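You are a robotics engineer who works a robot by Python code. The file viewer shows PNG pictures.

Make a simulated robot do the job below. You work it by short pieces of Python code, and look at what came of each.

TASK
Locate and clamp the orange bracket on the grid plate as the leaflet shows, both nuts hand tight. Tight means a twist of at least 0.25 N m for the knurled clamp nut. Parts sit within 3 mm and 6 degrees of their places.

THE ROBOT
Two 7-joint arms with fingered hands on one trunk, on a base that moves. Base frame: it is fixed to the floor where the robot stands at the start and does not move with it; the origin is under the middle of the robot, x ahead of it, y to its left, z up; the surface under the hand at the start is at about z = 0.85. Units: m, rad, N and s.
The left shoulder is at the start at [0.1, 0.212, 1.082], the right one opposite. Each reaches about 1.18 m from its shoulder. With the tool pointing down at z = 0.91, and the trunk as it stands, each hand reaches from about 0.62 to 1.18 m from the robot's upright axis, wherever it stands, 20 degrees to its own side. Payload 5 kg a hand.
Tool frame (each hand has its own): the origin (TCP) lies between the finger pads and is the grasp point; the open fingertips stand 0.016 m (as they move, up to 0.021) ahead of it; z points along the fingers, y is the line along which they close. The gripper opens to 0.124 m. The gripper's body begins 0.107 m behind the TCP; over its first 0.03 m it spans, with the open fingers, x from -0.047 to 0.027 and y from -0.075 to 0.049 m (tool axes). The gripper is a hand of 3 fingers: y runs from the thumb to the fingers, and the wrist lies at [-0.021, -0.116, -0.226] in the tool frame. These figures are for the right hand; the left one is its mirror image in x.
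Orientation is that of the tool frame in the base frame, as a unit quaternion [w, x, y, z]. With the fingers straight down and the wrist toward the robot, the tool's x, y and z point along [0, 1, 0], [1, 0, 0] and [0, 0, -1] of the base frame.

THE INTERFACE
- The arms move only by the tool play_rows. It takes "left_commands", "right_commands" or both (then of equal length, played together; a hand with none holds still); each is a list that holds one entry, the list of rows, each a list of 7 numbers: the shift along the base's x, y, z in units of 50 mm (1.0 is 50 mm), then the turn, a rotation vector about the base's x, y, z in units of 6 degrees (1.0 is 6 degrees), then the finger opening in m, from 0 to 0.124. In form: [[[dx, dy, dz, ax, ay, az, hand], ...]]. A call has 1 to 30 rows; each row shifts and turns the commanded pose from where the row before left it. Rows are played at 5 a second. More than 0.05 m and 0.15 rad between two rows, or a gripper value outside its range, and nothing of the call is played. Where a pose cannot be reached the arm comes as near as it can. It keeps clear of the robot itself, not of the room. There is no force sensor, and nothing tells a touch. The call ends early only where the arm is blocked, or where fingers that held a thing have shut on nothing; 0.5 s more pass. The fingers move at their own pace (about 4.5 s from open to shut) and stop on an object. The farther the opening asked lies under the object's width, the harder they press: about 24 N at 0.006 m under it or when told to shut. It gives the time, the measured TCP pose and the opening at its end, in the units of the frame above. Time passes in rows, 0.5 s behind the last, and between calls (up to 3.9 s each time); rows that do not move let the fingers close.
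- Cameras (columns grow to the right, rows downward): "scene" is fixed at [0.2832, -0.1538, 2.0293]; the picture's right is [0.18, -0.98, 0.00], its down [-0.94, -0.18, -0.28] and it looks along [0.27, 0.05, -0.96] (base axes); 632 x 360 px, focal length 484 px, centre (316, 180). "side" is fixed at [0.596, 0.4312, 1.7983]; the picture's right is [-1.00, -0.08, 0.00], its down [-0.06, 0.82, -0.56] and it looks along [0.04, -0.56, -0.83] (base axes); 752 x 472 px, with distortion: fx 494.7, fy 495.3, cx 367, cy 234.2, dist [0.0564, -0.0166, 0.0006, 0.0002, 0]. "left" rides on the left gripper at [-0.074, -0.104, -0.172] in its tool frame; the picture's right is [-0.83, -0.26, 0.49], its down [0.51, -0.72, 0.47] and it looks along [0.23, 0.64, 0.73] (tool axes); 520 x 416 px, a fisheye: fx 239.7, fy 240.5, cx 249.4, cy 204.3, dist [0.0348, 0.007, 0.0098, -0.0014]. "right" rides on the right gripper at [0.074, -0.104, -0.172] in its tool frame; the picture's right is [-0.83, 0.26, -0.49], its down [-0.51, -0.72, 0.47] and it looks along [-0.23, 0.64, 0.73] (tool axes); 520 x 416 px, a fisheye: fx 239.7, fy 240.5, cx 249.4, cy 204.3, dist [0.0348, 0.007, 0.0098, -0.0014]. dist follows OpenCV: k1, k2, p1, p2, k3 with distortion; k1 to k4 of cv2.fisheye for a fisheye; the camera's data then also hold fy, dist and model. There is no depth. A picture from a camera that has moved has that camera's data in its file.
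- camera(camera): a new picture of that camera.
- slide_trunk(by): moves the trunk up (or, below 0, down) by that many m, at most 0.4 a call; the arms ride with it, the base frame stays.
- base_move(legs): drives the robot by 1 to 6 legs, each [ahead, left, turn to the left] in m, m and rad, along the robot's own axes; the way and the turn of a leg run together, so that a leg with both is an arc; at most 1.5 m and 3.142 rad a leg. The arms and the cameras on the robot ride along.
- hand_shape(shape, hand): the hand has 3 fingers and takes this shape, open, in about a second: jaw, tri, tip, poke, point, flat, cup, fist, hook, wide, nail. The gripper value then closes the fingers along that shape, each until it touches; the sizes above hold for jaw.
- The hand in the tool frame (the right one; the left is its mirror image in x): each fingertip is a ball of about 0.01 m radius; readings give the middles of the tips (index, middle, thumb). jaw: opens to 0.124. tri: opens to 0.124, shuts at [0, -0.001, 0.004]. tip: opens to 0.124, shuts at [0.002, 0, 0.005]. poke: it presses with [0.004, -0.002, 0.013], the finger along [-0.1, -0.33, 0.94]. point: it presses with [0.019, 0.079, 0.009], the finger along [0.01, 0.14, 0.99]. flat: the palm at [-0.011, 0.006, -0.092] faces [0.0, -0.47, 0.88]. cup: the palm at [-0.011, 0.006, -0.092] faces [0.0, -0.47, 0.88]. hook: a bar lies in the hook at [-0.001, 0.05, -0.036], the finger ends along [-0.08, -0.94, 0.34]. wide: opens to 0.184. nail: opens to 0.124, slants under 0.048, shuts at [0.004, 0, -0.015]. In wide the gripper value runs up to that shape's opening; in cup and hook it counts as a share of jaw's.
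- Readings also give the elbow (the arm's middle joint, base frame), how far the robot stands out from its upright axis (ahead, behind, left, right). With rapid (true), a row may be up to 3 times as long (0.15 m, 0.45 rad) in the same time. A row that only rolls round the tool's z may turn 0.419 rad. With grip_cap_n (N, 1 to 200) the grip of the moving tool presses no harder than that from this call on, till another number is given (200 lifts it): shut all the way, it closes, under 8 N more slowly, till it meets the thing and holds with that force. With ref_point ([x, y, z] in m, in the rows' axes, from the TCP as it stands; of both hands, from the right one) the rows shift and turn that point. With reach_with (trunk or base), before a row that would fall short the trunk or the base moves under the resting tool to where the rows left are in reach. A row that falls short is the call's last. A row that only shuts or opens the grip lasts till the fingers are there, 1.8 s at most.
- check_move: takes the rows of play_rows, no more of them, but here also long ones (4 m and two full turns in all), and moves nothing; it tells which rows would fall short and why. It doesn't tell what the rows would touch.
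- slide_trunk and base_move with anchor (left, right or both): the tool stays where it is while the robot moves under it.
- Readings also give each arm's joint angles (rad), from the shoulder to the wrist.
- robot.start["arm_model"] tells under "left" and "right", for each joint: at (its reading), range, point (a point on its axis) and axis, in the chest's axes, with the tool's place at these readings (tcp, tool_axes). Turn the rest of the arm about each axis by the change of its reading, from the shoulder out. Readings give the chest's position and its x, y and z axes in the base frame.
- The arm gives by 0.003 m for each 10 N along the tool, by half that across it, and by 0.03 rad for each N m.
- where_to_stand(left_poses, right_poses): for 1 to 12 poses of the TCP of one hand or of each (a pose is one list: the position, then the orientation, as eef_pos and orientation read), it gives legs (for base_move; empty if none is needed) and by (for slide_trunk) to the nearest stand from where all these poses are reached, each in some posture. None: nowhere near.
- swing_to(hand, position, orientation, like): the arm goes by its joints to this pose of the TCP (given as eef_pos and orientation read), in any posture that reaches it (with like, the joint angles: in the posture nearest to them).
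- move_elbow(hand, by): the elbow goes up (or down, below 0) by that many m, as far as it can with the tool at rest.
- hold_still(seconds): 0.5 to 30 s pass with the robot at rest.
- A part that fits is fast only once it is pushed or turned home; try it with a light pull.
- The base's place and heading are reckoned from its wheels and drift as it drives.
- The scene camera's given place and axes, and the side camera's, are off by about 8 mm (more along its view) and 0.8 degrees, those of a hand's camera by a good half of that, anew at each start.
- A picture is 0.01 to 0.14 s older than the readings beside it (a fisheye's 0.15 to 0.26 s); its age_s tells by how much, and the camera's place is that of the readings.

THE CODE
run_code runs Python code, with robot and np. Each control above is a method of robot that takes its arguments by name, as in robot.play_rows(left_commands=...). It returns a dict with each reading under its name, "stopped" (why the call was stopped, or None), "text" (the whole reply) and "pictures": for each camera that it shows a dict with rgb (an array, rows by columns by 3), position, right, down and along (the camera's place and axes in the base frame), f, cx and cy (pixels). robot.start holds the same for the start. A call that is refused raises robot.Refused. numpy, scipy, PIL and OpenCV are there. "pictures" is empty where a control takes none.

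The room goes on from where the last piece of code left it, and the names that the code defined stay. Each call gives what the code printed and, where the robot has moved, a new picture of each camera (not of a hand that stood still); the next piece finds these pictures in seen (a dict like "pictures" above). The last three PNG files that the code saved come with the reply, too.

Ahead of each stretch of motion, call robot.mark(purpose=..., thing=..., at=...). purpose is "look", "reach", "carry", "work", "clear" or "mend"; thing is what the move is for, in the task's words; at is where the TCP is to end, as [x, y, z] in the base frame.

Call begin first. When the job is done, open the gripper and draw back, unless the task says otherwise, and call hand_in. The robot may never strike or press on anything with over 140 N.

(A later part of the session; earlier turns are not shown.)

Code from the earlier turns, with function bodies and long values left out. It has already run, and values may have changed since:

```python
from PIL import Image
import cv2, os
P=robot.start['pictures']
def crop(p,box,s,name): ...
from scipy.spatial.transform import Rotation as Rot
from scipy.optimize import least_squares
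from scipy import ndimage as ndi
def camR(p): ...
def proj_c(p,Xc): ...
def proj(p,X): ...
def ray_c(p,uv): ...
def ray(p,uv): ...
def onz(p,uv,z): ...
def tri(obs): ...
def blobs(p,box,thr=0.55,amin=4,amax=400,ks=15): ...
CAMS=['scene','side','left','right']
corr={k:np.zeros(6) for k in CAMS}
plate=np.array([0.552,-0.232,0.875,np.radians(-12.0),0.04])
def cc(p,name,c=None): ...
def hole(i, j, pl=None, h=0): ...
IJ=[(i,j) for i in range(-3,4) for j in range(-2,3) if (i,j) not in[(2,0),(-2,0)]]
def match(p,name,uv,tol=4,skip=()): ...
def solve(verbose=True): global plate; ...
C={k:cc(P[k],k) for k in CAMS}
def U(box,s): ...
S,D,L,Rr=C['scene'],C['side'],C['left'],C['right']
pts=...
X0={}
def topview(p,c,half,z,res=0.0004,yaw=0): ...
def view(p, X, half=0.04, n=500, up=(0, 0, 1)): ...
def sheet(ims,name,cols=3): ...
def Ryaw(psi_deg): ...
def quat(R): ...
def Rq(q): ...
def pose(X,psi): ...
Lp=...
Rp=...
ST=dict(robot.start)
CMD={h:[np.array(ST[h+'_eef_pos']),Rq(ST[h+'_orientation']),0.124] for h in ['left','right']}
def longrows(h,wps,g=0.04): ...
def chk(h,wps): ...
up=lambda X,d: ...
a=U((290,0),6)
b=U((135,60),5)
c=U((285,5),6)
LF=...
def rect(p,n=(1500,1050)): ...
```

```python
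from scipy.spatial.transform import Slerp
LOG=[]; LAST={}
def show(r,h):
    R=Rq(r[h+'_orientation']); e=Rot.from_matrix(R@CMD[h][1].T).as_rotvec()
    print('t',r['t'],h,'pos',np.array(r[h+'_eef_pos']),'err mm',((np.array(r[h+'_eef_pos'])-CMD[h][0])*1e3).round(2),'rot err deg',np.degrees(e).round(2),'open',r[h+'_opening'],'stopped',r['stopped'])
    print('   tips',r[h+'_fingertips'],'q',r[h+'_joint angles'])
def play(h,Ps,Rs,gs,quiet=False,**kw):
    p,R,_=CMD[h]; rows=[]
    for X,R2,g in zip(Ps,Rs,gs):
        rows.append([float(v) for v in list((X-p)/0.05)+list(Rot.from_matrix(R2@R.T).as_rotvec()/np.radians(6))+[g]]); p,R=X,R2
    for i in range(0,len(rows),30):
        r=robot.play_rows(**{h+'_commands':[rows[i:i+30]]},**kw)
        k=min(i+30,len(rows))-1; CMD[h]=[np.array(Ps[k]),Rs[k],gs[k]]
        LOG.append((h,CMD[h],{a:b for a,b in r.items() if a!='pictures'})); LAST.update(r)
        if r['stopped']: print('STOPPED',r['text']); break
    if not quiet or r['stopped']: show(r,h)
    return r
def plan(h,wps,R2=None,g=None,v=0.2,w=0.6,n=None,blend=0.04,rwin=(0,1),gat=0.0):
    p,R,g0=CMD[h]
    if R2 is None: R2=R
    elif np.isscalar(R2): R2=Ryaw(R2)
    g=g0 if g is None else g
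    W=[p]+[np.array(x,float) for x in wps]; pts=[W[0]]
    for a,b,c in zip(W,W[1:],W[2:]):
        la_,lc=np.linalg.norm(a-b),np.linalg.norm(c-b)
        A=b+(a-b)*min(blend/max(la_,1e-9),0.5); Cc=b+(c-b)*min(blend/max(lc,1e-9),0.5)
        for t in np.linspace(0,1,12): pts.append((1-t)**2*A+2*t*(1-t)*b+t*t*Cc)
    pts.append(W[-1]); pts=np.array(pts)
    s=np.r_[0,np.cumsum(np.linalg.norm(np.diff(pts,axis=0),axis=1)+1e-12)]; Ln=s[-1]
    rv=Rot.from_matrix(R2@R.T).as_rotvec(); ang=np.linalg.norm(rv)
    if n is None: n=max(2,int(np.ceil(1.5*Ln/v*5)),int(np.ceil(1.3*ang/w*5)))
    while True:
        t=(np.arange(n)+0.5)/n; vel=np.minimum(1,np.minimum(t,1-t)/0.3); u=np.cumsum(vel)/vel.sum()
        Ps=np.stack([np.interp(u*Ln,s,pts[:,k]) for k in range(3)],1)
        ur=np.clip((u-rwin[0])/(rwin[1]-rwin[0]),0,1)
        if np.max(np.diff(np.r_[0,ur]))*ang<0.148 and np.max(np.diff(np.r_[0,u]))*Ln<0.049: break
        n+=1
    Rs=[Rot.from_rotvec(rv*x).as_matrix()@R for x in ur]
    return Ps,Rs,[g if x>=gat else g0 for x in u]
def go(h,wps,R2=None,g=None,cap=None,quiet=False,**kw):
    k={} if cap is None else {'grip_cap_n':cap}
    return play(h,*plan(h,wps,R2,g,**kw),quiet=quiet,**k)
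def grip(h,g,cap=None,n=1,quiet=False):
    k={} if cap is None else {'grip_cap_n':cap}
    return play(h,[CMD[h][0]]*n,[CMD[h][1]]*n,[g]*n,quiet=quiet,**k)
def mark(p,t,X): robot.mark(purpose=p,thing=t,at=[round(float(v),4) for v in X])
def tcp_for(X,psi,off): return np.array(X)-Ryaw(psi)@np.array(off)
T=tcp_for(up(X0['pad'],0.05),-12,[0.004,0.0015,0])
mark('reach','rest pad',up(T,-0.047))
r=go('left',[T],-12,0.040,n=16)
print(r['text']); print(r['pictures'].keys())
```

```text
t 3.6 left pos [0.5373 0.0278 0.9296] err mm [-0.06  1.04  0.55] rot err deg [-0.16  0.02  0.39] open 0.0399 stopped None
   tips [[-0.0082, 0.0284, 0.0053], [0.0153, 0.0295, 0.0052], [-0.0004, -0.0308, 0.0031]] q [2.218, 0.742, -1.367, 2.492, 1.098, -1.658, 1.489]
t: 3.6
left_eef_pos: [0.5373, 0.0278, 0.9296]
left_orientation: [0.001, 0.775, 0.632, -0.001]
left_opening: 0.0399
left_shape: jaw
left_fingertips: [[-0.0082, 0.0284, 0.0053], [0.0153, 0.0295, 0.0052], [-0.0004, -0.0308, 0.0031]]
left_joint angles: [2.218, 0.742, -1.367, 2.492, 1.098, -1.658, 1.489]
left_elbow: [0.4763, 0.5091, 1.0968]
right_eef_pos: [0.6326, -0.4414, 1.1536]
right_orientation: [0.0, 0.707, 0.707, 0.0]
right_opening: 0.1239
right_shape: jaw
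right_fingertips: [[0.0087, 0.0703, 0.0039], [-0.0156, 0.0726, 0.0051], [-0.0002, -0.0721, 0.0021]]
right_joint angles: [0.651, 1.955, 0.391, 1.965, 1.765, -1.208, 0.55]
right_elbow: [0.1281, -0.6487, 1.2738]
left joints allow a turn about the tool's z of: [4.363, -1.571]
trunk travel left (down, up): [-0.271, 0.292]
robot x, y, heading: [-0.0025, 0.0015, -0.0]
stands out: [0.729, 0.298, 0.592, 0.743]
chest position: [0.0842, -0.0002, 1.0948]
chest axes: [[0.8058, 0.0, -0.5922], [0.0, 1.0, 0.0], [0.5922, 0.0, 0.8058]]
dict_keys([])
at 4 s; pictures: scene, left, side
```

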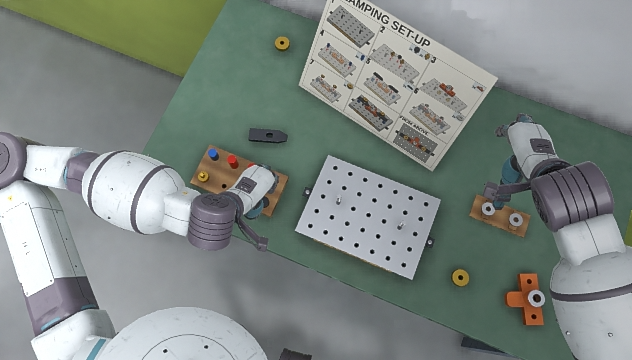

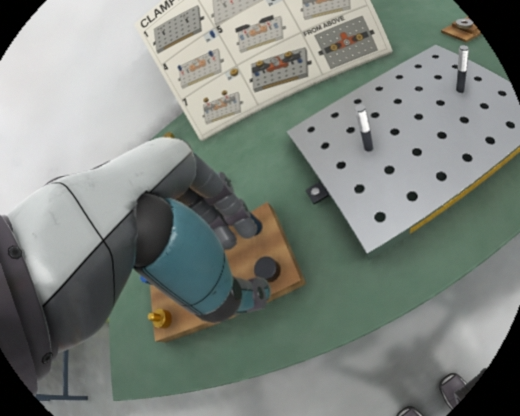

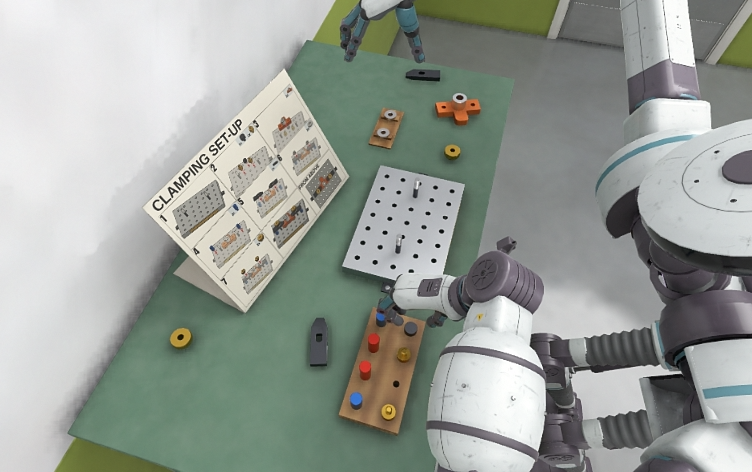

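```python
def holeobs(p,name,tol=0.004,skip=(),pl=None,q=None):
    q=cc(p,name) if q is None else q
    g=p['rgb'].astype(np.float32).mean(2); out=[]; H,W=g.shape
    res=0.0004; a=np.arange(-32,33)*res; xx,yy=np.meshgrid(a,a); rr=np.hypot(xx,yy)
    for ij in IJ:
        if ij in skip: continue
        c0=hole(*ij,pl); c=c0.copy(); ok=True
        for it in range(4):
            uv=proj(q,np.c_[c[0]+xx.ravel(),c[1]+yy.ravel(),np.full(xx.size,c[2])]).reshape(65,65,2).astype(np.float32)
            if uv[...,0].min()<0 or uv[...,1].min()<0 or uv[...,0].max()>W-1 or uv[...,1].max()>H-1: ok=False;break
            im=cv2.remap(g,uv[...,0],uv[...,1],cv2.INTER_LINEAR)
            ring=im[(rr>0.0095)&(rr<0.012)]; bg=np.median(ring)
            w=np.clip((0.75*bg-im)/(0.4*bg+1e-6),0,1)*(rr<(0.0125 if it==0 else 0.0095))
            if w.sum()<50: ok=False;break
            c[:2]+=[(w*xx).sum()/w.sum(),(w*yy).sum()/w.sum()]
        if not ok: continue
        d=2*np.sqrt(w.sum()/np.pi)*res
        if bg>70 and ring.min()>0.8*bg and ring.max()<1.22*bg and 0.009<d<0.013 and np.linalg.norm(c-c0)<tol:
            out.append((ij,proj(q,c)[0])); DIAM.append(d)
    return out
DIAM=[]
OBS=[(P[k],k,holeobs(P[k],k)) for k in CAMS]
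DIAM=[]
V1=dict(seen)
m=holeobs(V1['left'],'left',0.008); print(len(m),np.median(DIAM),[len(o[2]) for o in OBS])
OBS.append((V1['left'],'left',m)); solve()
def retri():
    global C,S,D,L,Rr
    C={k:cc(P[k],k) for k in CAMS}
    for k,o in pts.items():
        X0[k]=tri([(C[p['name']],uv) for p,uv in o])[0]
    S,D,L,Rr=C['scene'],C['side'],C['left'],C['right']
retri()
for k in ['pad','pin1','pin2','blue1','blue2','empty']: print(k,X0[k])
def circ(c,r,R=np.eye(3),n=60):
    t=np.linspace(0,2*np.pi,n); return np.array(c)+(np.c_[np.cos(t),np.sin(t),0*t]*r)@R.T
def draw(q,X,col=(0,255,0)):
    uv=proj(q,X); cv2.polylines(q['rgb'],[np.round(uv*16).astype(np.int32)],False,col,1,cv2.LINE_AA,4)
def tipsW(h,r=None):
    r=LAST if r is None else r
    return np.array(r[h+'_eef_pos'])+np.array(r[h+'_fingertips'])@Rq(r[h+'_orientation']).T
def drawtips(q,h,r=None):
    for t in tipsW(h,r): draw(q,circ(t,0.01,camR(q)),(255,0,255))
ql=cc(V1['left'],'left'); qd=cc(V1['side'],'side')
ims=[view(ql,CMD['left'][0],0.06,600),view(qd,CMD['left'][0],0.08,600),view(ql,hole(2,0,h=.035),0.05,600),view(ql,X0['washer1'],0.05,600)]
for q in ims[:2]:
    drawtips(q,'left'); draw(q,circ(X0['pad'],0.013)); draw(q,circ(up(X0['pad'],-.012),0.013))
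for hh in [0,.03,.04,.05,.06,.07]: draw(ims[2],circ(hole(2,0,h=hh),0.006))
sheet(ims,'a.png',2)
chk('left',[(up(T,-0.048),-12)])
```

```text
29 0.0103549 [33, 25, 24, 28]
plate [ 0.5602 -0.229   0.8674 -0.2103  0.0404] -12.047522680058393
scene [-0.001  -0.0012 -0.0016  0.0059 -0.0021 -0.0037]
side [-0.0012  0.0011  0.003  -0.0064 -0.0013 -0.0037]
left [ 0.0014 -0.0011  0.0074 -0.0036  0.0041  0.0092]
right [ 0.002  -0.0029 -0.0005  0.0039 -0.0002  0.0038]
scene 0.041896204219773456 0.10299144030652578
side 0.06411463351247397 0.15050131004195152
left 0.04200768232952991 0.16676654363137655
right 0.04526471300503503 0.16067435924965437
left 0.07122544833735457 0.2057972450184623
pad [0.5434 0.0303 0.8758]
pin1 [0.578  0.1931 0.8748]
pin2 [0.5549 0.0845 0.8767]
blue1 [0.6372 0.1801 0.8941]
blue2 [0.6029 0.0179 0.8935]
empty [0.5667 0.1391 0.8626]
left every row is in reach
left fingertips at the last pose, as now bent (base frame): [[0.563, 0.014, 0.877], [0.568, 0.036, 0.877], [0.506, 0.034, 0.879]]
at 4 s; pictures: scene, side, a.png
```

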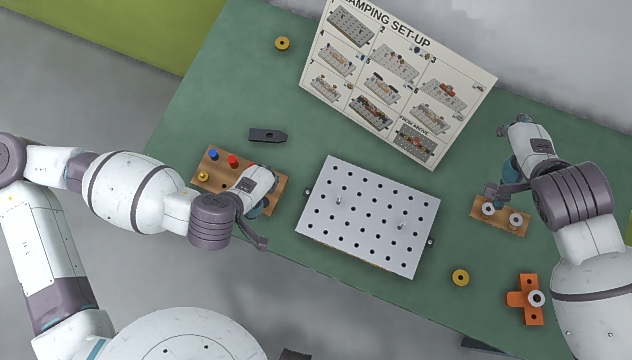

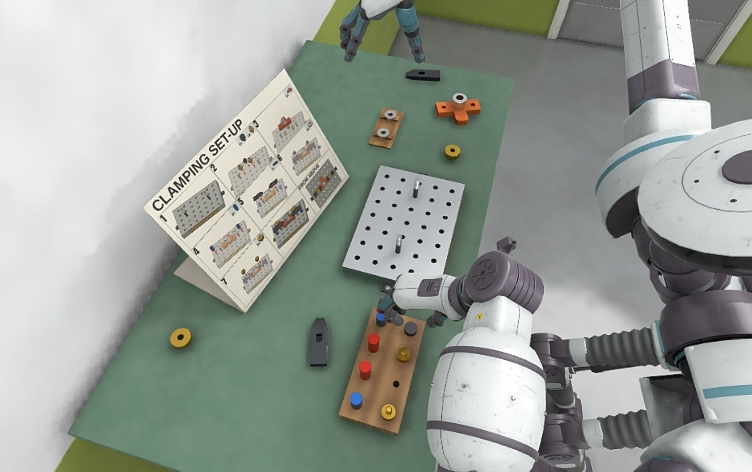

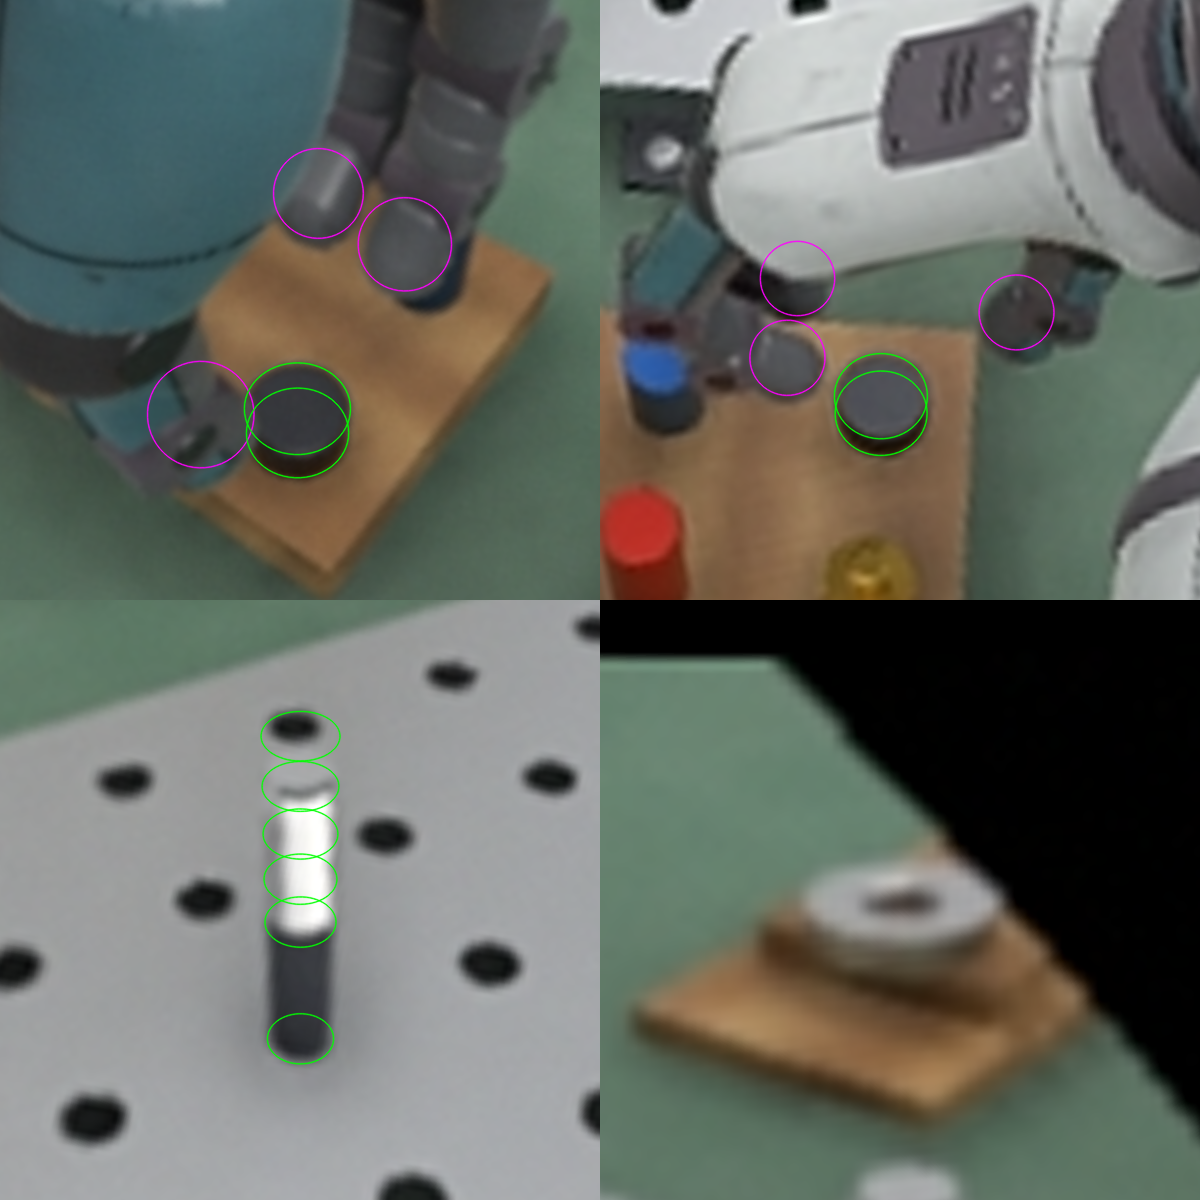

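```python
def gam(q,g=0.6):
    q['rgb']=np.ascontiguousarray((255*(q['rgb']/255.)**g).astype(np.uint8)); return q
ims=[]
for t in tipsW('left'): 
    q=gam(view(qd,t,0.02,400)); draw(q,circ(t,0.01,camR(q)),(255,0,255)); ims.append(q)
for t in tipsW('right',ST): 
    q=gam(view(D,t,0.02,400)); draw(q,circ(t,0.01,camR(q)),(255,0,255)); ims.append(q)
for t in tipsW('left',ST): 
    q=gam(view(D,t,0.02,400)); draw(q,circ(t,0.01,camR(q)),(255,0,255)); ims.append(q)
sheet(ims,'a.png',3)
ims=[]
for pp,tt in [(ql,tipsW('left')),(Rr,tipsW('right',ST)),(L,tipsW('left',ST))]:
  for t in tt: 
    q=gam(view(pp,t,0.02,400)); draw(q,circ(t,0.01,camR(q)),(255,0,255)); ims.append(q)
sheet(ims,'b.png',3)
```

```text
at 4 s; pictures: a.png, b.png
```

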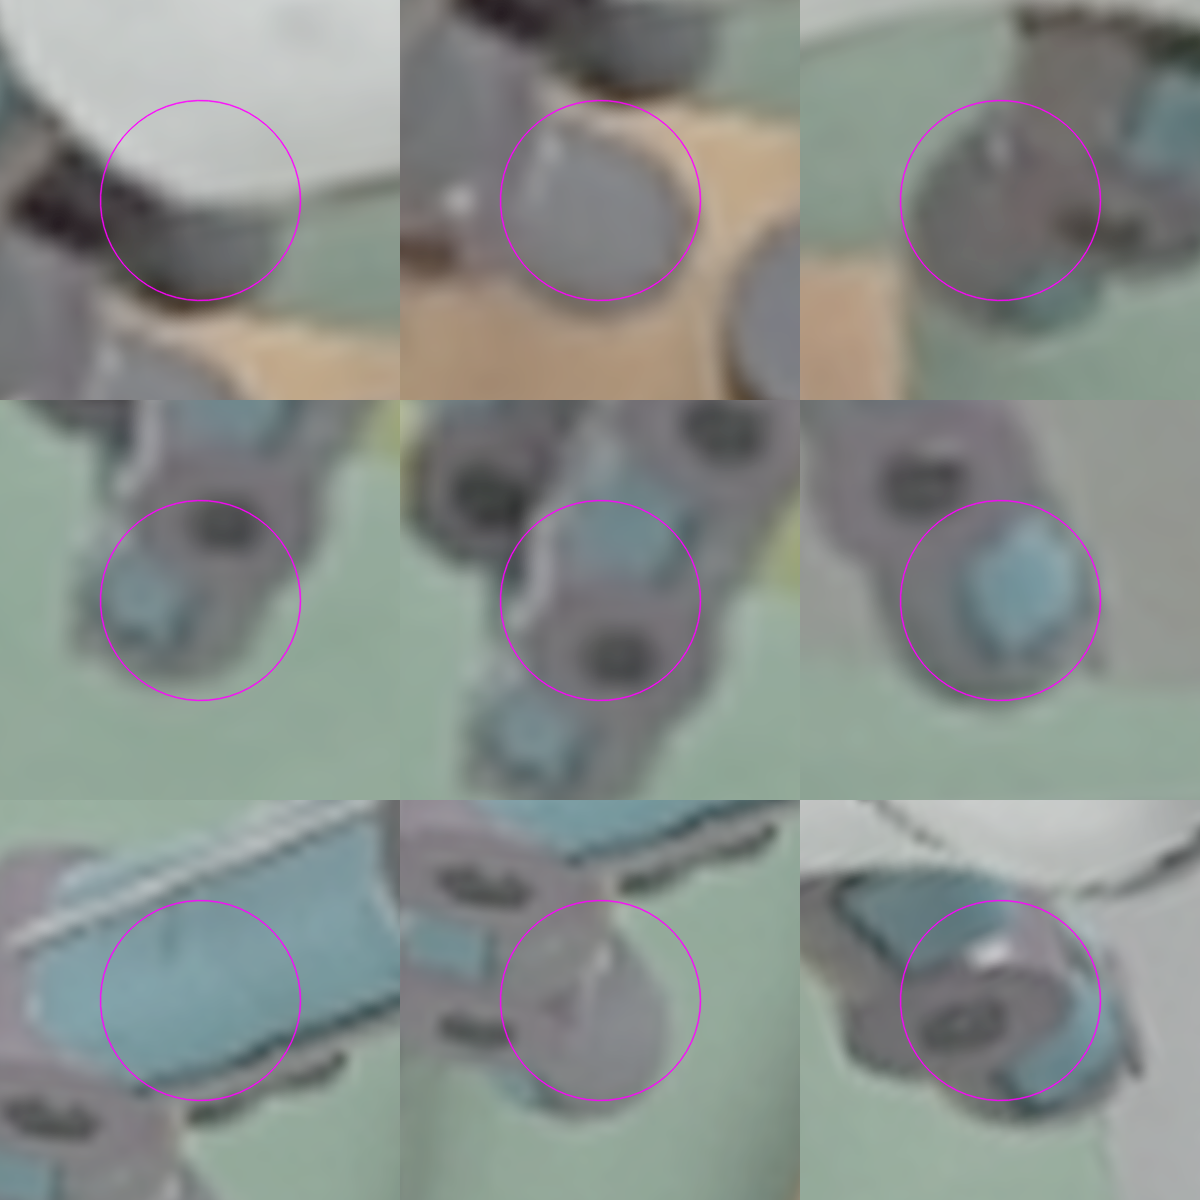

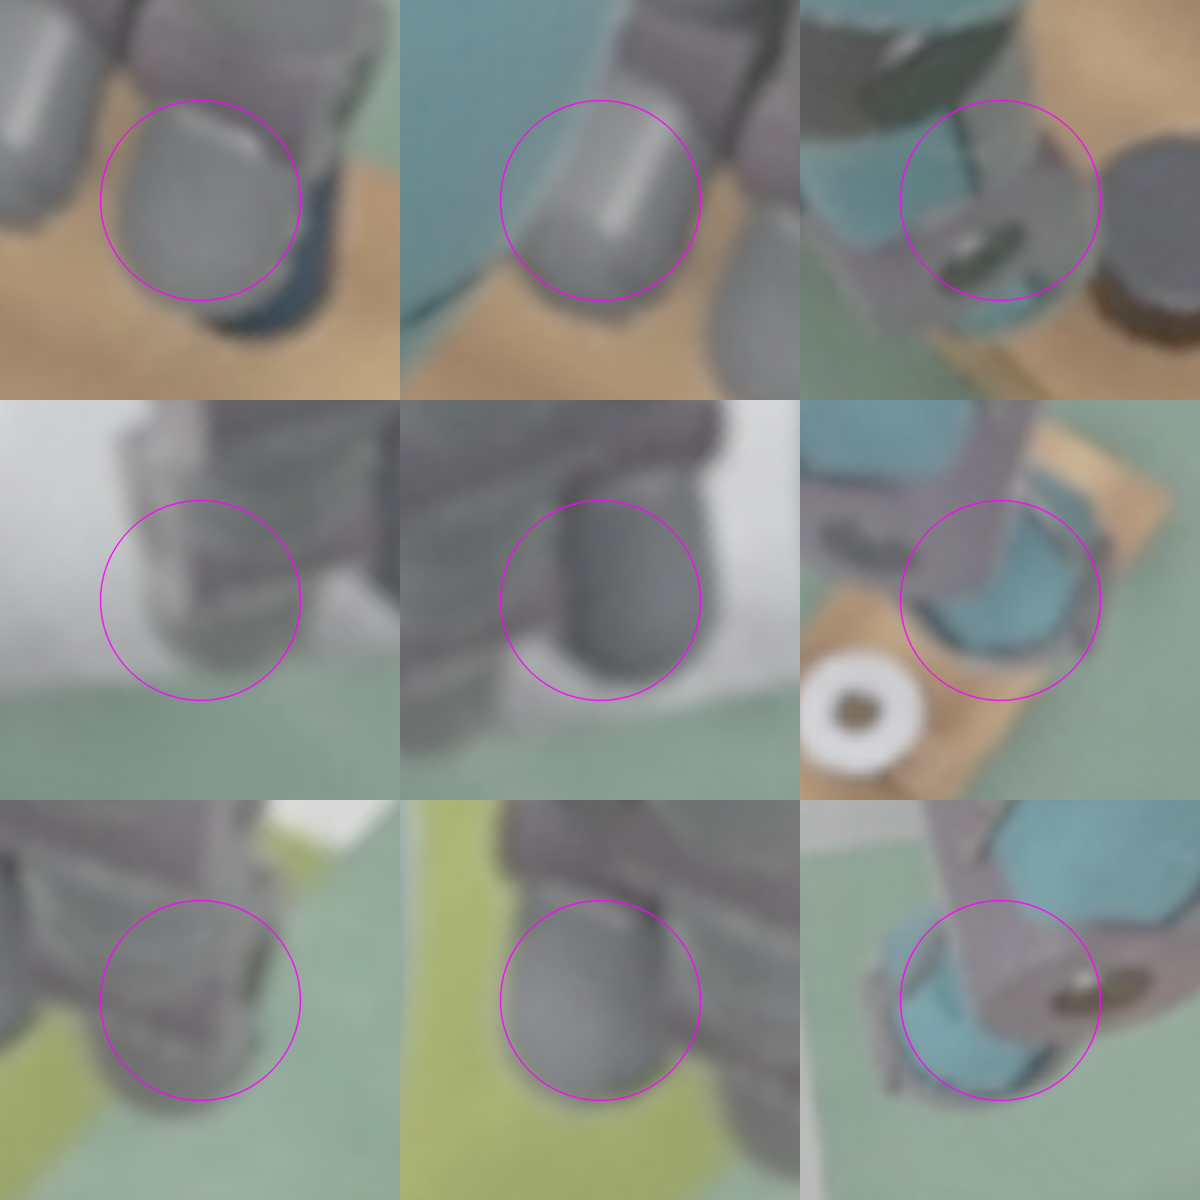

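```python
TIPOBS=[]
def addtip(praw,name,t,xy):
    pc=cc(praw,name); q=view(pc,t,0.02,400); d=ray(q,xy)[0]
    TIPOBS.append((praw,name,np.array(t),proj(pc,pc['position']+d)[0]))
tl,tr0,tl0=tipsW('left'),tipsW('right',ST),tipsW('left',ST)
for t,xy in zip(tl,[(190,222),(202,226),(217,230)]): addtip(V1['side'],'side',t,xy)
addtip(P['side'],'side',tr0[0],(170,195)); addtip(P['side'],'side',tr0[2],(193,205))
addtip(P['side'],'side',tl0[1],(178,232)); addtip(P['side'],'side',tl0[2],(217,220))
addtip(V1['left'],'left',tl[0],(210,228)); addtip(V1['left'],'left',tl[1],(197,230))
addtip(P['right'],'right',tr0[0],(228,182)); addtip(P['right'],'right',tr0[1],(230,193))
addtip(P['left'],'left',tl0[0],(175,228)); addtip(P['left'],'left',tl0[1],(193,220))
PN=[]; ZOBS=[]
def solve(verbose=True,sp=0.00002):
    global plate,PN
    nO=len(OBS); PN=(PN+[np.zeros(6)]*nO)[:nO]
    HI=[np.array([ij for ij,_ in m],float) for _,_,m in OBS]; UV=[np.array([u for _,u in m]) for _,_,m in OBS]
    def holes(I,pl):
        c,s=np.cos(pl[3]),np.sin(pl[3])
        return np.c_[pl[0]+pl[4]*(I[:,1]*c-I[:,0]*s),pl[1]+pl[4]*(I[:,1]*s+I[:,0]*c),np.full(len(I),pl[2])]
    def f(x):
        pl=x[:5]; r=[]; pr=[]
        for n,(p,name,m) in enumerate(OBS):
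            pn=x[29+6*n:][:6]
            c=x[5+6*CAMS.index(name):][:6]+pn
            r.append(((proj(cc(p,name,c),holes(HI[n],pl))-UV[n])/0.15).ravel())
            s=1 if name in('left','right') else 0.01
            pr.append(pn/(np.array([.0006]*3+[.002]*3)*s))
        for p,name,t,uv in TIPOBS:
            c=x[5+6*CAMS.index(name):][:6]
            pr.append((proj(cc(p,name,c),t)[0]-uv)*np.linalg.norm(t-p['position'])/p['f']/0.0012)
        for n,name in enumerate(CAMS):
            c=x[5+6*n:][:6]; s=1 if n<2 else 0.55
            pr.append(c[:3]/(np.array([.005,.005,.008])*s)); pr.append(c[3:]/(0.009*s))
        pr.append([(pl[4]-0.04)/sp])
        for z,sg in ZOBS: pr.append([(pl[2]-z)/sg])
        return np.concatenate(r+pr)
    x0=np.concatenate([plate]+[corr[k] for k in CAMS]+PN)
    s=least_squares(f,x0,x_scale=0.001)
    plate=s.x[:5]
    for n,k in enumerate(CAMS): corr[k]=s.x[5+6*n:][:6]
    PN=[s.x[29+6*n:][:6] for n in range(nO)]
    if verbose:
        cov=np.linalg.inv(s.jac.T@s.jac)
        print('plate',plate,np.degrees(plate[3]),'sd mm',np.sqrt(np.diag(cov))[:5]*1e3,'cost',s.cost)
        for k in CAMS: print(k,corr[k]*1e3)
        for n,o in enumerate(OBS):
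            if o[1] in('left','right'): print('  pn',o[1],(PN[n]*1e3).round(2))
solve(sp=0.001); solve()
def retri():
    global C,S,D,L,Rr
    C={k:cc(P[k],k,corr[k]+PN[n]) for n,k in enumerate(CAMS)}
    for k,o in pts.items():
        X0[k]=tri([(C[p['name']],uv) for p,uv in o])[0]
    S,D,L,Rr=C['scene'],C['side'],C['left'],C['right']
retri()
for k in ['pad','pin1','pin2','blue1','blue2','empty']: print(k,X0[k])
```

```text
plate [ 0.5593 -0.2274  0.8726 -0.2112  0.0401] -12.101416990120642 sd mm [0.5728 0.6792 1.0697 1.4982 0.0686] cost 29.397187872307867
scene [-1.5661 -1.2802  2.5553  6.1361 -2.1442 -2.8505]
side [-1.3997 -0.7432  7.5034 -6.4685  0.2011 -2.9695]
left [-0.1282 -2.8207  6.0334 -2.8288  5.1151  9.3309]
right [ 0.0821 -4.2243 -2.4096  3.063  -1.3729  3.9735]
  pn left [ 0.84  0.09  0.51 -1.16  0.44  1.17]
  pn right [ 0.41 -0.11 -0.08  0.24  0.95  0.72]
  pn left [-0.57  0.08 -0.36 -0.17  0.99  0.07]
plate [ 0.5592 -0.2268  0.8737 -0.2111  0.04  ] -12.093033310790094 sd mm [0.5683 0.5459 0.7832 1.4942 0.0192] cost 30.674766285765546
scene [-1.6561 -1.3546  4.4946  6.1954 -2.3503 -2.9706]
side [-1.3567 -0.3288  8.9387 -5.9765  0.3835 -3.1117]
left [-0.2412 -3.0191  5.9422 -3.0899  5.1856  9.2365]
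right [-0.2906 -4.3941 -2.4223  3.0734 -1.4834  4.3756]
  pn left [ 1.03  0.06  0.64 -1.15  0.35  1.29]
  pn right [ 0.19 -0.2  -0.06  0.47  0.35  0.76]
  pn left [-0.87 -0.04 -0.49  0.14  0.8  -0.02]
pad [0.5429 0.03   0.8821]
pin1 [0.5773 0.1911 0.8815]
pin2 [0.5544 0.0836 0.8831]
blue1 [0.6358 0.1781 0.9007]
blue2 [0.6021 0.0177 0.8986]
empty [0.566  0.1377 0.8693]
at 4 s; pictures: none, as the robot has not moved
```

```python
def Rtilt(a,b): return Rot.from_rotvec([a,b,0]).as_matrix()
def cyl_edges(q,top,r,hh,R=np.eye(3),parts='tbs',n=48):
    top=np.array(top,float); v=R.T@(q['position']-top); a0=np.arctan2(v[1],v[0]); da=np.arccos(min(0.999,r/np.hypot(v[0],v[1])))
    def arc(t,z): 
        return top+np.c_[r*np.cos(t),r*np.sin(t),np.full(len(t),z)]@R.T, np.c_[-np.sin(t),np.cos(t),0*t]@R.T
    E=[]
    if 't' in parts: E.append(arc(a0+np.linspace(0,2*np.pi,n,endpoint=False),0))
    if 'k' in parts: E.append(arc(a0+np.linspace(da,2*np.pi-da,n//2),0))
    if 'f' in parts: E.append(arc(a0+np.linspace(-da,da,n//2),0))
    if 'b' in parts: E.append(arc(a0+np.linspace(-da,da,n//2),-hh))
    if 's' in parts:
        for sg in(-1,1):
            z=-np.linspace(0,hh,max(3,int(hh/0.002))); t=a0+sg*da
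            E.append((top+np.c_[0*z+r*np.cos(t),0*z+r*np.sin(t),z]@R.T,np.tile(R[:,2],(len(z),1))))
    return E
def seg(a,b,step=0.002):
    a,b=np.array(a,float),np.array(b,float); Ln=np.linalg.norm(b-a); n=max(3,int(round(Ln/step))) if step<1 else int(step)
    return a+np.linspace(0.05,0.95,n)[:,None]*(b-a),np.tile((b-a)/Ln,(n,1))
def efit(qs,model,x0,sig,wins=(3,2,1.2,1.0),gmin=3,verbose=True):
    x=np.array(x0,float); x0=x.copy(); sig=np.array(sig,float)
    def ev(q,x):
        E=model(q,x); X=np.vstack([e[0] for e in E]); Tn=np.vstack([e[1] for e in E]); return X,Tn
    for w in wins:
        M=[]
        for q in qs:
            X,Tn=ev(q,x); u=proj(q,X); t=proj(q,X+1e-4*Tn)-u; t/=np.linalg.norm(t,axis=1)[:,None]+1e-12; nr=np.c_[-t[:,1],t[:,0]]
            s=np.arange(-w-0.5,w+0.501,0.1); uv=u[:,None,:]+s[None,:,None]*nr[:,None,:]
            if '_sp' not in q: q['_sp']=[ndi.spline_filter(q['rgb'][...,c].astype(float)) for c in range(3)]
            pr=np.stack([ndi.map_coordinates(q['_sp'][c],[uv[...,1],uv[...,0]],order=3,prefilter=False,mode='nearest') for c in range(3)],-1)
            g=np.linalg.norm(pr[:,10:]-pr[:,:-10],axis=2)/np.sqrt(3); ss=s[5:-5]
            k=g.argmax(1); gm=g.max(1); ok=(k>0)&(k<len(ss)-1)&(gm>gmin)
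            M.append((u+ss[k][:,None]*nr,nr,ok*np.minimum(1,gm/15)))
        def f(x):
            r=[]
            for q,(e,nr,wt) in zip(qs,M):
                d=((proj(q,ev(q,x)[0])-e)*nr).sum(1)/(0.25*max(w,1.2)); r.append(wt*np.sign(d)*np.sqrt(np.log1p(d*d)))
            return np.concatenate(r+[(x-x0)/sig])
        so=least_squares(f,x,x_scale=sig); x=so.x
    if verbose:
        sd=np.sqrt(np.diag(np.linalg.inv(so.jac.T@so.jac))); print('fit',x,'sd',(sd*1e3).round(2),'n',[int((m[2]>0).sum()) for m in M])
    return x
def ov(q,X,half,E=(),n=600,g=0.7,tips=None):
    v=gam(view(q,X,half,n),g)
    for e in E:
        for u in proj(v,e[0]): cv2.circle(v['rgb'],(int(round(u[0]*16)),int(round(u[1]*16))),20,(0,255,0),-1,cv2.LINE_AA,4)
    if tips: drawtips(v,tips)
    return v
def pnp(p,name,skip=(),tol=0.005,verbose=True):
    m=holeobs(p,name,tol,skip)
    if len(m)<4: print('few holes',len(m)); q=cc(p,name); q['m']=m; return q
    X=np.array([hole(*ij) for ij,_ in m]); uv=np.array([u for _,u in m])
    def f(d):
        r=((proj(cc(p,name,corr[name]+d),X)-uv)/0.12).ravel(); r=np.sign(r)*np.sqrt(4*np.log1p(r*r/4))
        return np.r_[r,d/np.array([.001]*3+[.002]*3)]
    s=least_squares(f,np.zeros(6),x_scale=0.001); q=cc(p,name,corr[name]+s.x); q['m']=m
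    if verbose: print('pnp',name,len(m),(s.x*1e3).round(2),'res',np.abs(proj(q,X)-uv).max().round(2))
    return q
ql=pnp(V1['left'],'left'); qd=cc(V1['side'],'side')
mp=lambda q,x: cyl_edges(q,x[:3],x[3],x[4])
x=efit([ql,D,S,L],mp,np.r_[X0['pad'],0.013,0.012],[.003,.003,.003,.001,.002]); PAD=x
x1=efit([ql],mp,x,[.003,.003,1e-5,1e-5,1e-5])
x2=efit([cc(V1['left'],'left')],mp,x,[.003,.003,1e-5,1e-5,1e-5])
sheet([ov(q,x[:3],0.025,mp(q,x),400) for q in [ql,D,S,L]],'a.png',2)
```

```text
pnp left 29 [-0.96 -0.11 -0.53 -0.12  0.97  0.12] res 0.16
Traceback (most recent call last):
  File "code13", line 61, in <module>
    x=efit([ql,D,S,L],mp,np.r_[X0['pad'],0.013,0.012],[.003,.003,.003,.001,.002]); PAD=x
  File "code13", line 39, in efit
    so=least_squares(f,x,x_scale=sig); x=so.x
  File "code13", line 37, in f
    d=((proj(q,ev(q,x)[0])-e)*nr).sum(1)/(0.25*max(w,1.2)); r.append(wt*np.sign(d)*np.sqrt(np.log1p(d*d)))
        ~~~~~~~~~~~~~~~~~~^~
ValueError: operands could not be broadcast together with shapes (82,2) (84,2)
at 4 s; pictures: none, as the robot has not moved
```

```python
def cyl_edges(q,top,r,hh,R=np.eye(3),parts='tbs',n=48,ns=6):
    top=np.array(top,float); v=R.T@(q['position']-top); a0=np.arctan2(v[1],v[0]); da=np.arccos(min(0.999,r/np.hypot(v[0],v[1])))
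    def arc(t,z): 
        return top+np.c_[r*np.cos(t),r*np.sin(t),np.full(len(t),z)]@R.T, np.c_[-np.sin(t),np.cos(t),0*t]@R.T
    E=[]
    if 't' in parts: E.append(arc(a0+np.linspace(0,2*np.pi,n,endpoint=False),0))
    if 'k' in parts: E.append(arc(a0+np.linspace(da,2*np.pi-da,n//2),0))
    if 'f' in parts: E.append(arc(a0+np.linspace(-da,da,n//2),0))
    if 'b' in parts: E.append(arc(a0+np.linspace(-da,da,n//2),-hh))
    if 's' in parts:
        for sg in(-1,1):
            z=-np.linspace(0,hh,ns); t=a0+sg*da
            E.append((top+np.c_[0*z+r*np.cos(t),0*z+r*np.sin(t),z]@R.T,np.tile(R[:,2],(len(z),1))))
    return E
x=efit([ql,D,S,L],mp,np.r_[X0['pad'],0.013,0.012],[.003,.003,.003,.001,.002]); PAD=x
x1=efit([ql],mp,x,[.003,.003,1e-5,1e-5,1e-5])
x2=efit([cc(V1['left'],'left')],mp,x,[.003,.003,1e-5,1e-5,1e-5])
sheet([ov(q,x[:3],0.025,mp(q,x),400) for q in [ql,D,S,L]],'a.png',2)
```

```text
fit [0.5426 0.0299 0.8814 0.0131 0.0113] sd [0.07 0.05 0.17 0.05 0.29] n [71, 81, 75, 83]
fit [0.5426 0.0298 0.8814 0.013  0.0113] sd [0.08 0.07 0.01 0.01 0.01] n [71]
fit [0.5422 0.0292 0.8814 0.013  0.0113] sd [0.08 0.07 0.01 0.01 0.01] n [71]
at 4 s; pictures: a.png
```

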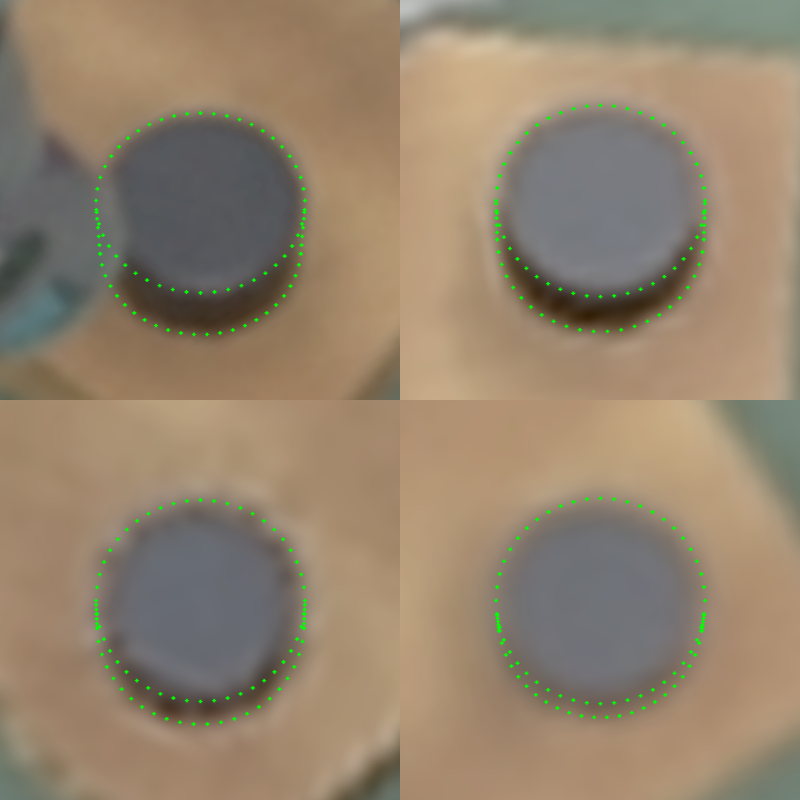

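```python
OFFL=np.array([0.0035,0.0008,0])
T=tcp_for([0.5424,0.0296,0.8845],-55,OFFL)
mark('reach','rest pad',T)
r=go('left',[up(T,0.03),T],-55,0.036,n=10,rwin=(0,0.55))
```

```text
t 6.6 left pos [0.5388 0.0279 0.8859] err mm [-0.27 -0.35  1.4 ] rot err deg [-0.18 -0.18  0.28] open 0.0368 stopped None
   tips [[-0.0079, 0.0277, 0.0048], [0.014, 0.0269, 0.0051], [0.0, -0.0285, 0.0034]] q [2.086, 0.916, -1.36, 2.414, 1.26, -1.148, 0.59]
at 7 s; pictures: scene, left, side
```

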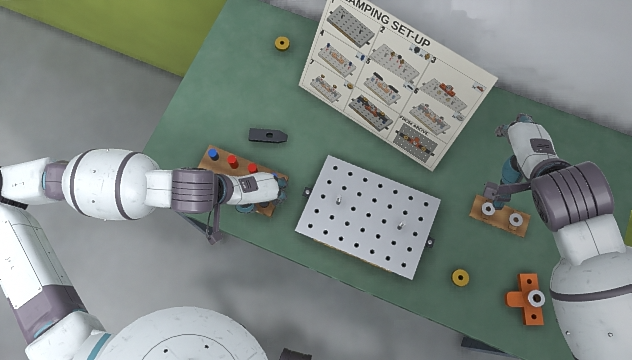

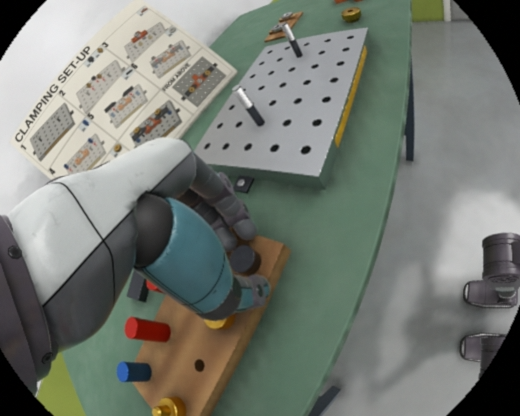

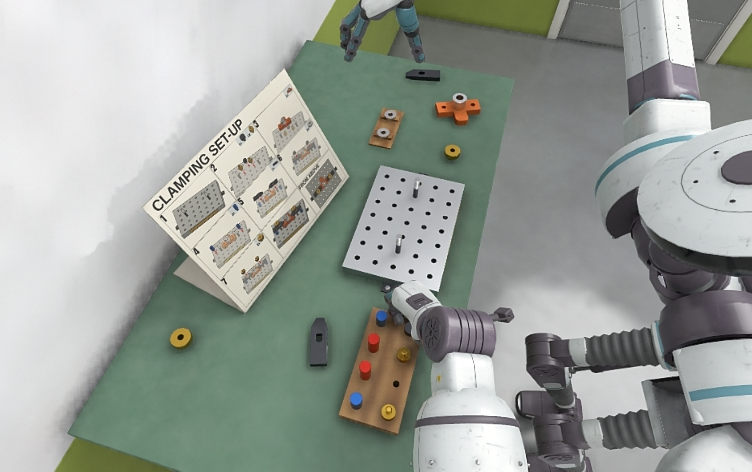

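```python
V2=dict(seen)
rr_=robot.camera(camera='left'); print(rr_.keys()); print(rr_['text'])
# nominal camera pose in the tool frame, from the start readings
CT={}
for h in ['left','right']:
    R=Rq(ST[h+'_orientation']); CT[h]=(R.T@(P[h]['position']-np.array(ST[h+'_eef_pos'])),R.T@camR(P[h]))
def toolpose(praw,h):
    R=camR(praw)@CT[h][1].T; return praw['position']-R@CT[h][0],R
def toolcam(praw,h):
    q=dict(praw); q['position']=CT[h][0]; q['right'],q['down'],q['along']=CT[h][1].T; return cc(q,h)
def toolpose_c(q,h):
    t=toolcam(q,h); R=camR(q)@camR(t).T; return q['position']-R@t['position'],R
print(toolpose(V1['left'],'left')[0],toolpose(V2['left'],'left')[0],toolpose(rr_['pictures']['left'],'left')[0])
q=pnp(V2['left'],'left')
tp,tR=toolpose_c(q,'left'); print('tcp by plate',tp,np.degrees(Rot.from_matrix(tR@CMD['left'][1].T).as_rotvec()),'pad in tool',tR.T@(PAD[:3]-tp))
x1=efit([q],mp,PAD,[.003,.003,1e-5,1e-5,1e-5])
sheet([ov(q,PAD[:3],0.045,mp(q,x1),800,tips='left')],'a.png',1)
```

```text
dict_keys(['stopped', 'text', 'taken', 'pictures'])
taken
[0.5376 0.0257 0.9282] [0.5372 0.0263 0.8853] [0.5372 0.0263 0.8853]
pnp left 18 [ 0.22  1.01  0.01 -2.08  0.76  0.83] res 0.12
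tcp by plate [0.5368 0.0275 0.8845] [ 0.0554 -0.145   0.2266] pad in tool [0.0061 0.0014 0.0031]
fit [0.5428 0.0303 0.8814 0.0131 0.0113] sd [0.09 0.09 0.01 0.01 0.01] n [68]
at 7 s; pictures: a.png
```

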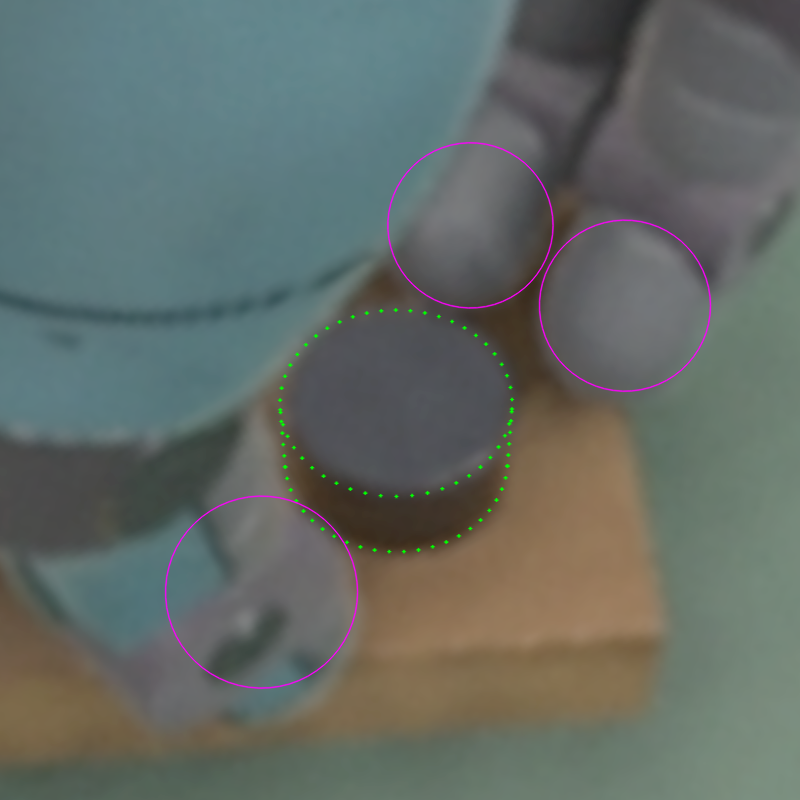

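```python
for pr,rd,h in [(P['right'],ST,'right'),(P['left'],ST,'left'),(V1['left'],LOG[0][2],'left'),(V2['left'],LOG[1][2],'left')]:
    R=Rq(rd[h+'_orientation']); print(R.T@(pr['position']-np.array(rd[h+'_eef_pos'])),(R.T@camR(pr)).T.ravel())
OBS.append((V2['left'],'left',q['m'])); solve(); retri()
ql=pnp(V1['left'],'left'); q=pnp(V2['left'],'left')
PAD=efit([q,ql,D,S,L],mp,np.r_[X0['pad'],0.013,0.012],[.003,.003,.003,.001,.002])
print(LAST['text'])
```

```text
[ 0.0726 -0.1051 -0.1708] [-0.8293  0.2612 -0.4939 -0.5077 -0.7214  0.471  -0.2333  0.6414  0.7309]
[-0.0725 -0.106  -0.1731] [-0.83   -0.261   0.493   0.5071 -0.7212  0.472   0.2324  0.6417  0.7309]
[-0.0744 -0.1054 -0.1716] [-0.8288 -0.263   0.4938  0.5093 -0.7199  0.4715  0.2315  0.6424  0.7306]
[-0.0749 -0.1055 -0.1725] [-0.829  -0.2624  0.4938  0.5084 -0.7214  0.4702  0.2328  0.6409  0.7315]
plate [ 0.5592 -0.227   0.8739 -0.2108  0.04  ] -12.075898527556891 sd mm [0.5327 0.5017 0.7622 1.4434 0.0191] cost 33.72118537205828
scene [-1.5478 -1.3116  4.3667  6.1522 -2.3239 -3.269 ]
side [-1.4455 -0.012   9.1515 -5.5044  0.5609 -3.3866]
left [-0.1153 -2.9503  5.7569 -3.7672  5.2766  9.2888]
right [-0.1732 -4.358  -2.5511  3.2147 -1.6201  4.1508]
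  pn left [ 1.02 -0.04  0.64 -0.65  0.27  0.93]
  pn right [ 0.24 -0.21 -0.07  0.51  0.46  0.73]
  pn left [-0.86 -0.25 -0.53  0.68  0.62 -0.31]
  pn left [ 0.15  0.57  0.02 -1.84  0.65  0.58]
pnp left 29 [-0.96 -0.34 -0.58  0.37  0.78 -0.14] res 0.16
pnp left 18 [ 0.18  0.64  0.06 -1.61  0.58  0.57] res 0.13
fit [0.5425 0.0297 0.8819 0.013  0.0119] sd [0.06 0.05 0.14 0.04 0.2 ] n [74, 73, 82, 75, 79]
t: 6.6
left_eef_pos: [0.5388, 0.0279, 0.8859]
left_orientation: [0.002, 0.953, 0.303, 0.001]
left_opening: 0.0368
left_shape: jaw
left_fingertips: [[-0.0079, 0.0277, 0.0048], [0.014, 0.0269, 0.0051], [0.0, -0.0285, 0.0034]]
left_joint angles: [2.086, 0.916, -1.36, 2.414, 1.26, -1.148, 0.59]
left_elbow: [0.4196, 0.5708, 1.0534]
right_eef_pos: [0.6326, -0.4415, 1.1537]
right_orientation: [0.0, 0.707, 0.707, 0.0]
right_opening: 0.1239
right_shape: jaw
right_fingertips: [[0.0087, 0.0703, 0.0039], [-0.0156, 0.0726, 0.0051], [-0.0002, -0.0721, 0.0021]]
right_joint angles: [0.651, 1.955, 0.393, 1.965, 1.765, -1.21, 0.55]
right_elbow: [0.1281, -0.6487, 1.2738]
left joints allow a turn about the tool's z of: [3.665, -2.094]
trunk travel left (down, up): [-0.271, 0.292]
robot x, y, heading: [-0.0025, 0.0015, -0.0]
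stands out: [0.729, 0.298, 0.652, 0.743]
chest position: [0.0843, -0.0009, 1.0939]
chest axes: [[0.8053, 0.0, -0.5929], [0.0, 1.0, 0.0], [0.5929, 0.0, 0.8053]]
at 7 s; pictures: none, as the robot has not moved
```

```python
Rl=np.array([[-0.8292,-0.2620,0.4937],[0.5081,-0.7210,0.4712],[0.2325,0.6416,0.7310]]).T
u_,s_,v_=np.linalg.svd(Rl); Rl=u_@v_
CT['left']=(np.array([-0.0739,-0.105,-0.172]),Rl)
CT['right']=(np.array([0.0739,-0.105,-0.172]),np.diag([-1,1,1])@Rl@np.diag([-1,1,1]))
r=play('left',[up(CMD['left'][0],-0.0005)]*4,[CMD['left'][1]]*4,[0.014]*4,grip_cap_n=14)
p=robot.camera(camera='left')['pictures']['left']
qt=toolcam(p,'left')
FL=np.diag([1.,-1,-1])
mt=lambda q,x: cyl_edges(q,x[:3],0.013,0.012,Rtilt(x[3],x[4])@FL)
xt=efit([qt],mt,[0.0045,0.0018,0.003,0,0],[.002,.002,.001,.03,.03])
def ovt(q,X,half,E=(),n=600,g=0.6,tips=None):
    v=gam(view(q,X,half,n,up=(0,0,-1)),g)
    for e in E:
        for u in proj(v,e[0]): cv2.circle(v['rgb'],(int(round(u[0]*16)),int(round(u[1]*16))),20,(0,255,0),-1,cv2.LINE_AA,4)
    if tips:
        for t in LAST[tips+'_fingertips']: draw(v,circ(t,0.01,camR(v)),(255,0,255))
    return v
sheet([ovt(qt,xt[:3],0.04,mt(qt,xt),800,tips='left')],'a.png',1)
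```

```text
t 8.3 left pos [0.5386 0.0277 0.8858] err mm [-0.47 -0.55  1.8 ] rot err deg [-0.07 -0.14  0.28] open 0.0198 stopped None
   tips [[-0.0088, 0.0158, 0.0041], [0.0154, 0.0186, 0.0039], [-0.0008, -0.0196, 0.0032]] q [2.098, 0.915, -1.374, 2.412, 1.264, -1.143, 0.592]
fit [0.0053 0.0014 0.0033 0.0316 0.0264] sd [ 0.33  0.42  0.75 21.26 13.89] n [51]
at 8 s; pictures: scene, left, side, a.png
```

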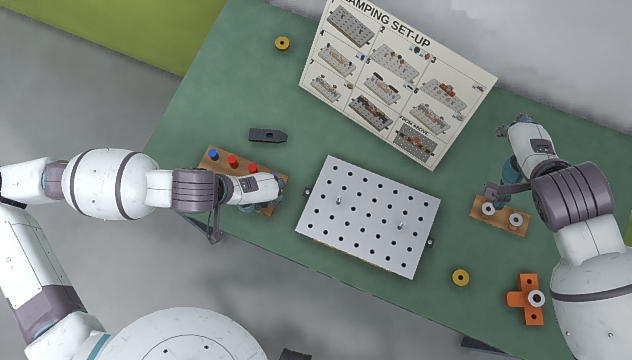

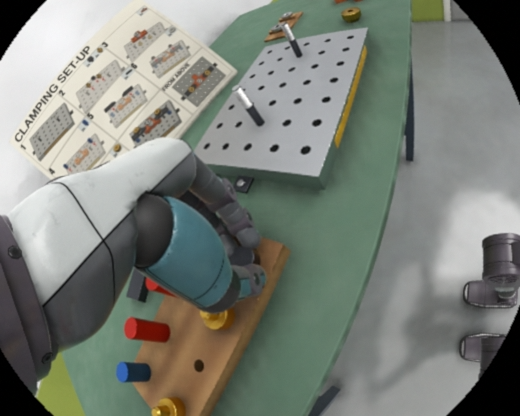

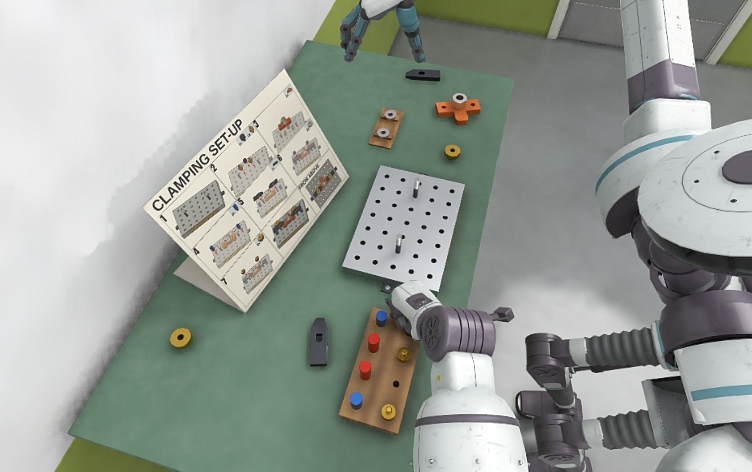

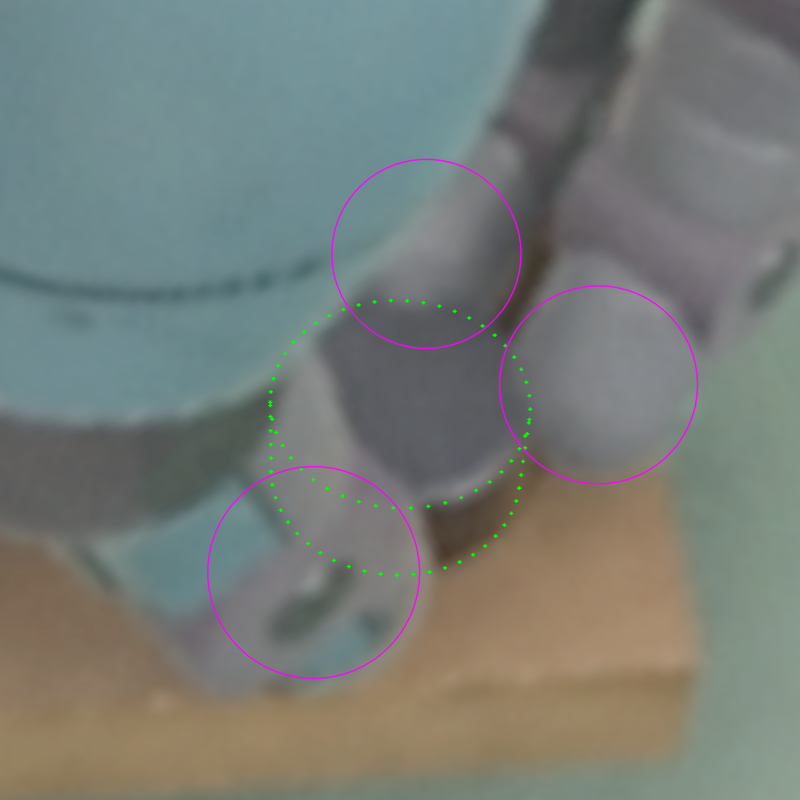

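```python
mark('carry','rest pad',hole(0,1,h=0.016))
r=go('left',[up(CMD['left'][0],0.04)],n=7)
def snap(h):
    return robot.camera(camera=h)['pictures'][h]
p=snap('left'); qt=toolcam(p,'left')
xt=efit([qt],mt,np.r_[xt[:3],0,0],[.002,.002,.001,.03,.03])
sheet([ovt(qt,xt[:3],0.04,mt(qt,xt),700,tips='left'),ovt(qt,xt[:3],0.04,(),700)],'a.png',2)
```

```text
t 9.9 left pos [0.5385 0.0283 0.9243] err mm [-0.57  0.05  0.3 ] rot err deg [-0.18 -0.18  0.28] open 0.0189 stopped None
   tips [[-0.0088, 0.0158, 0.0041], [0.0161, 0.0178, 0.0048], [-0.0008, -0.0196, 0.0032]] q [2.147, 0.906, -1.321, 2.4, 1.351, -1.182, 0.585]
fit [0.0056 0.0015 0.0039 0.0104 0.0167] sd [ 0.3   0.41  0.72 18.91 11.5 ] n [54]
at 10 s; pictures: scene, left, side, a.png
```

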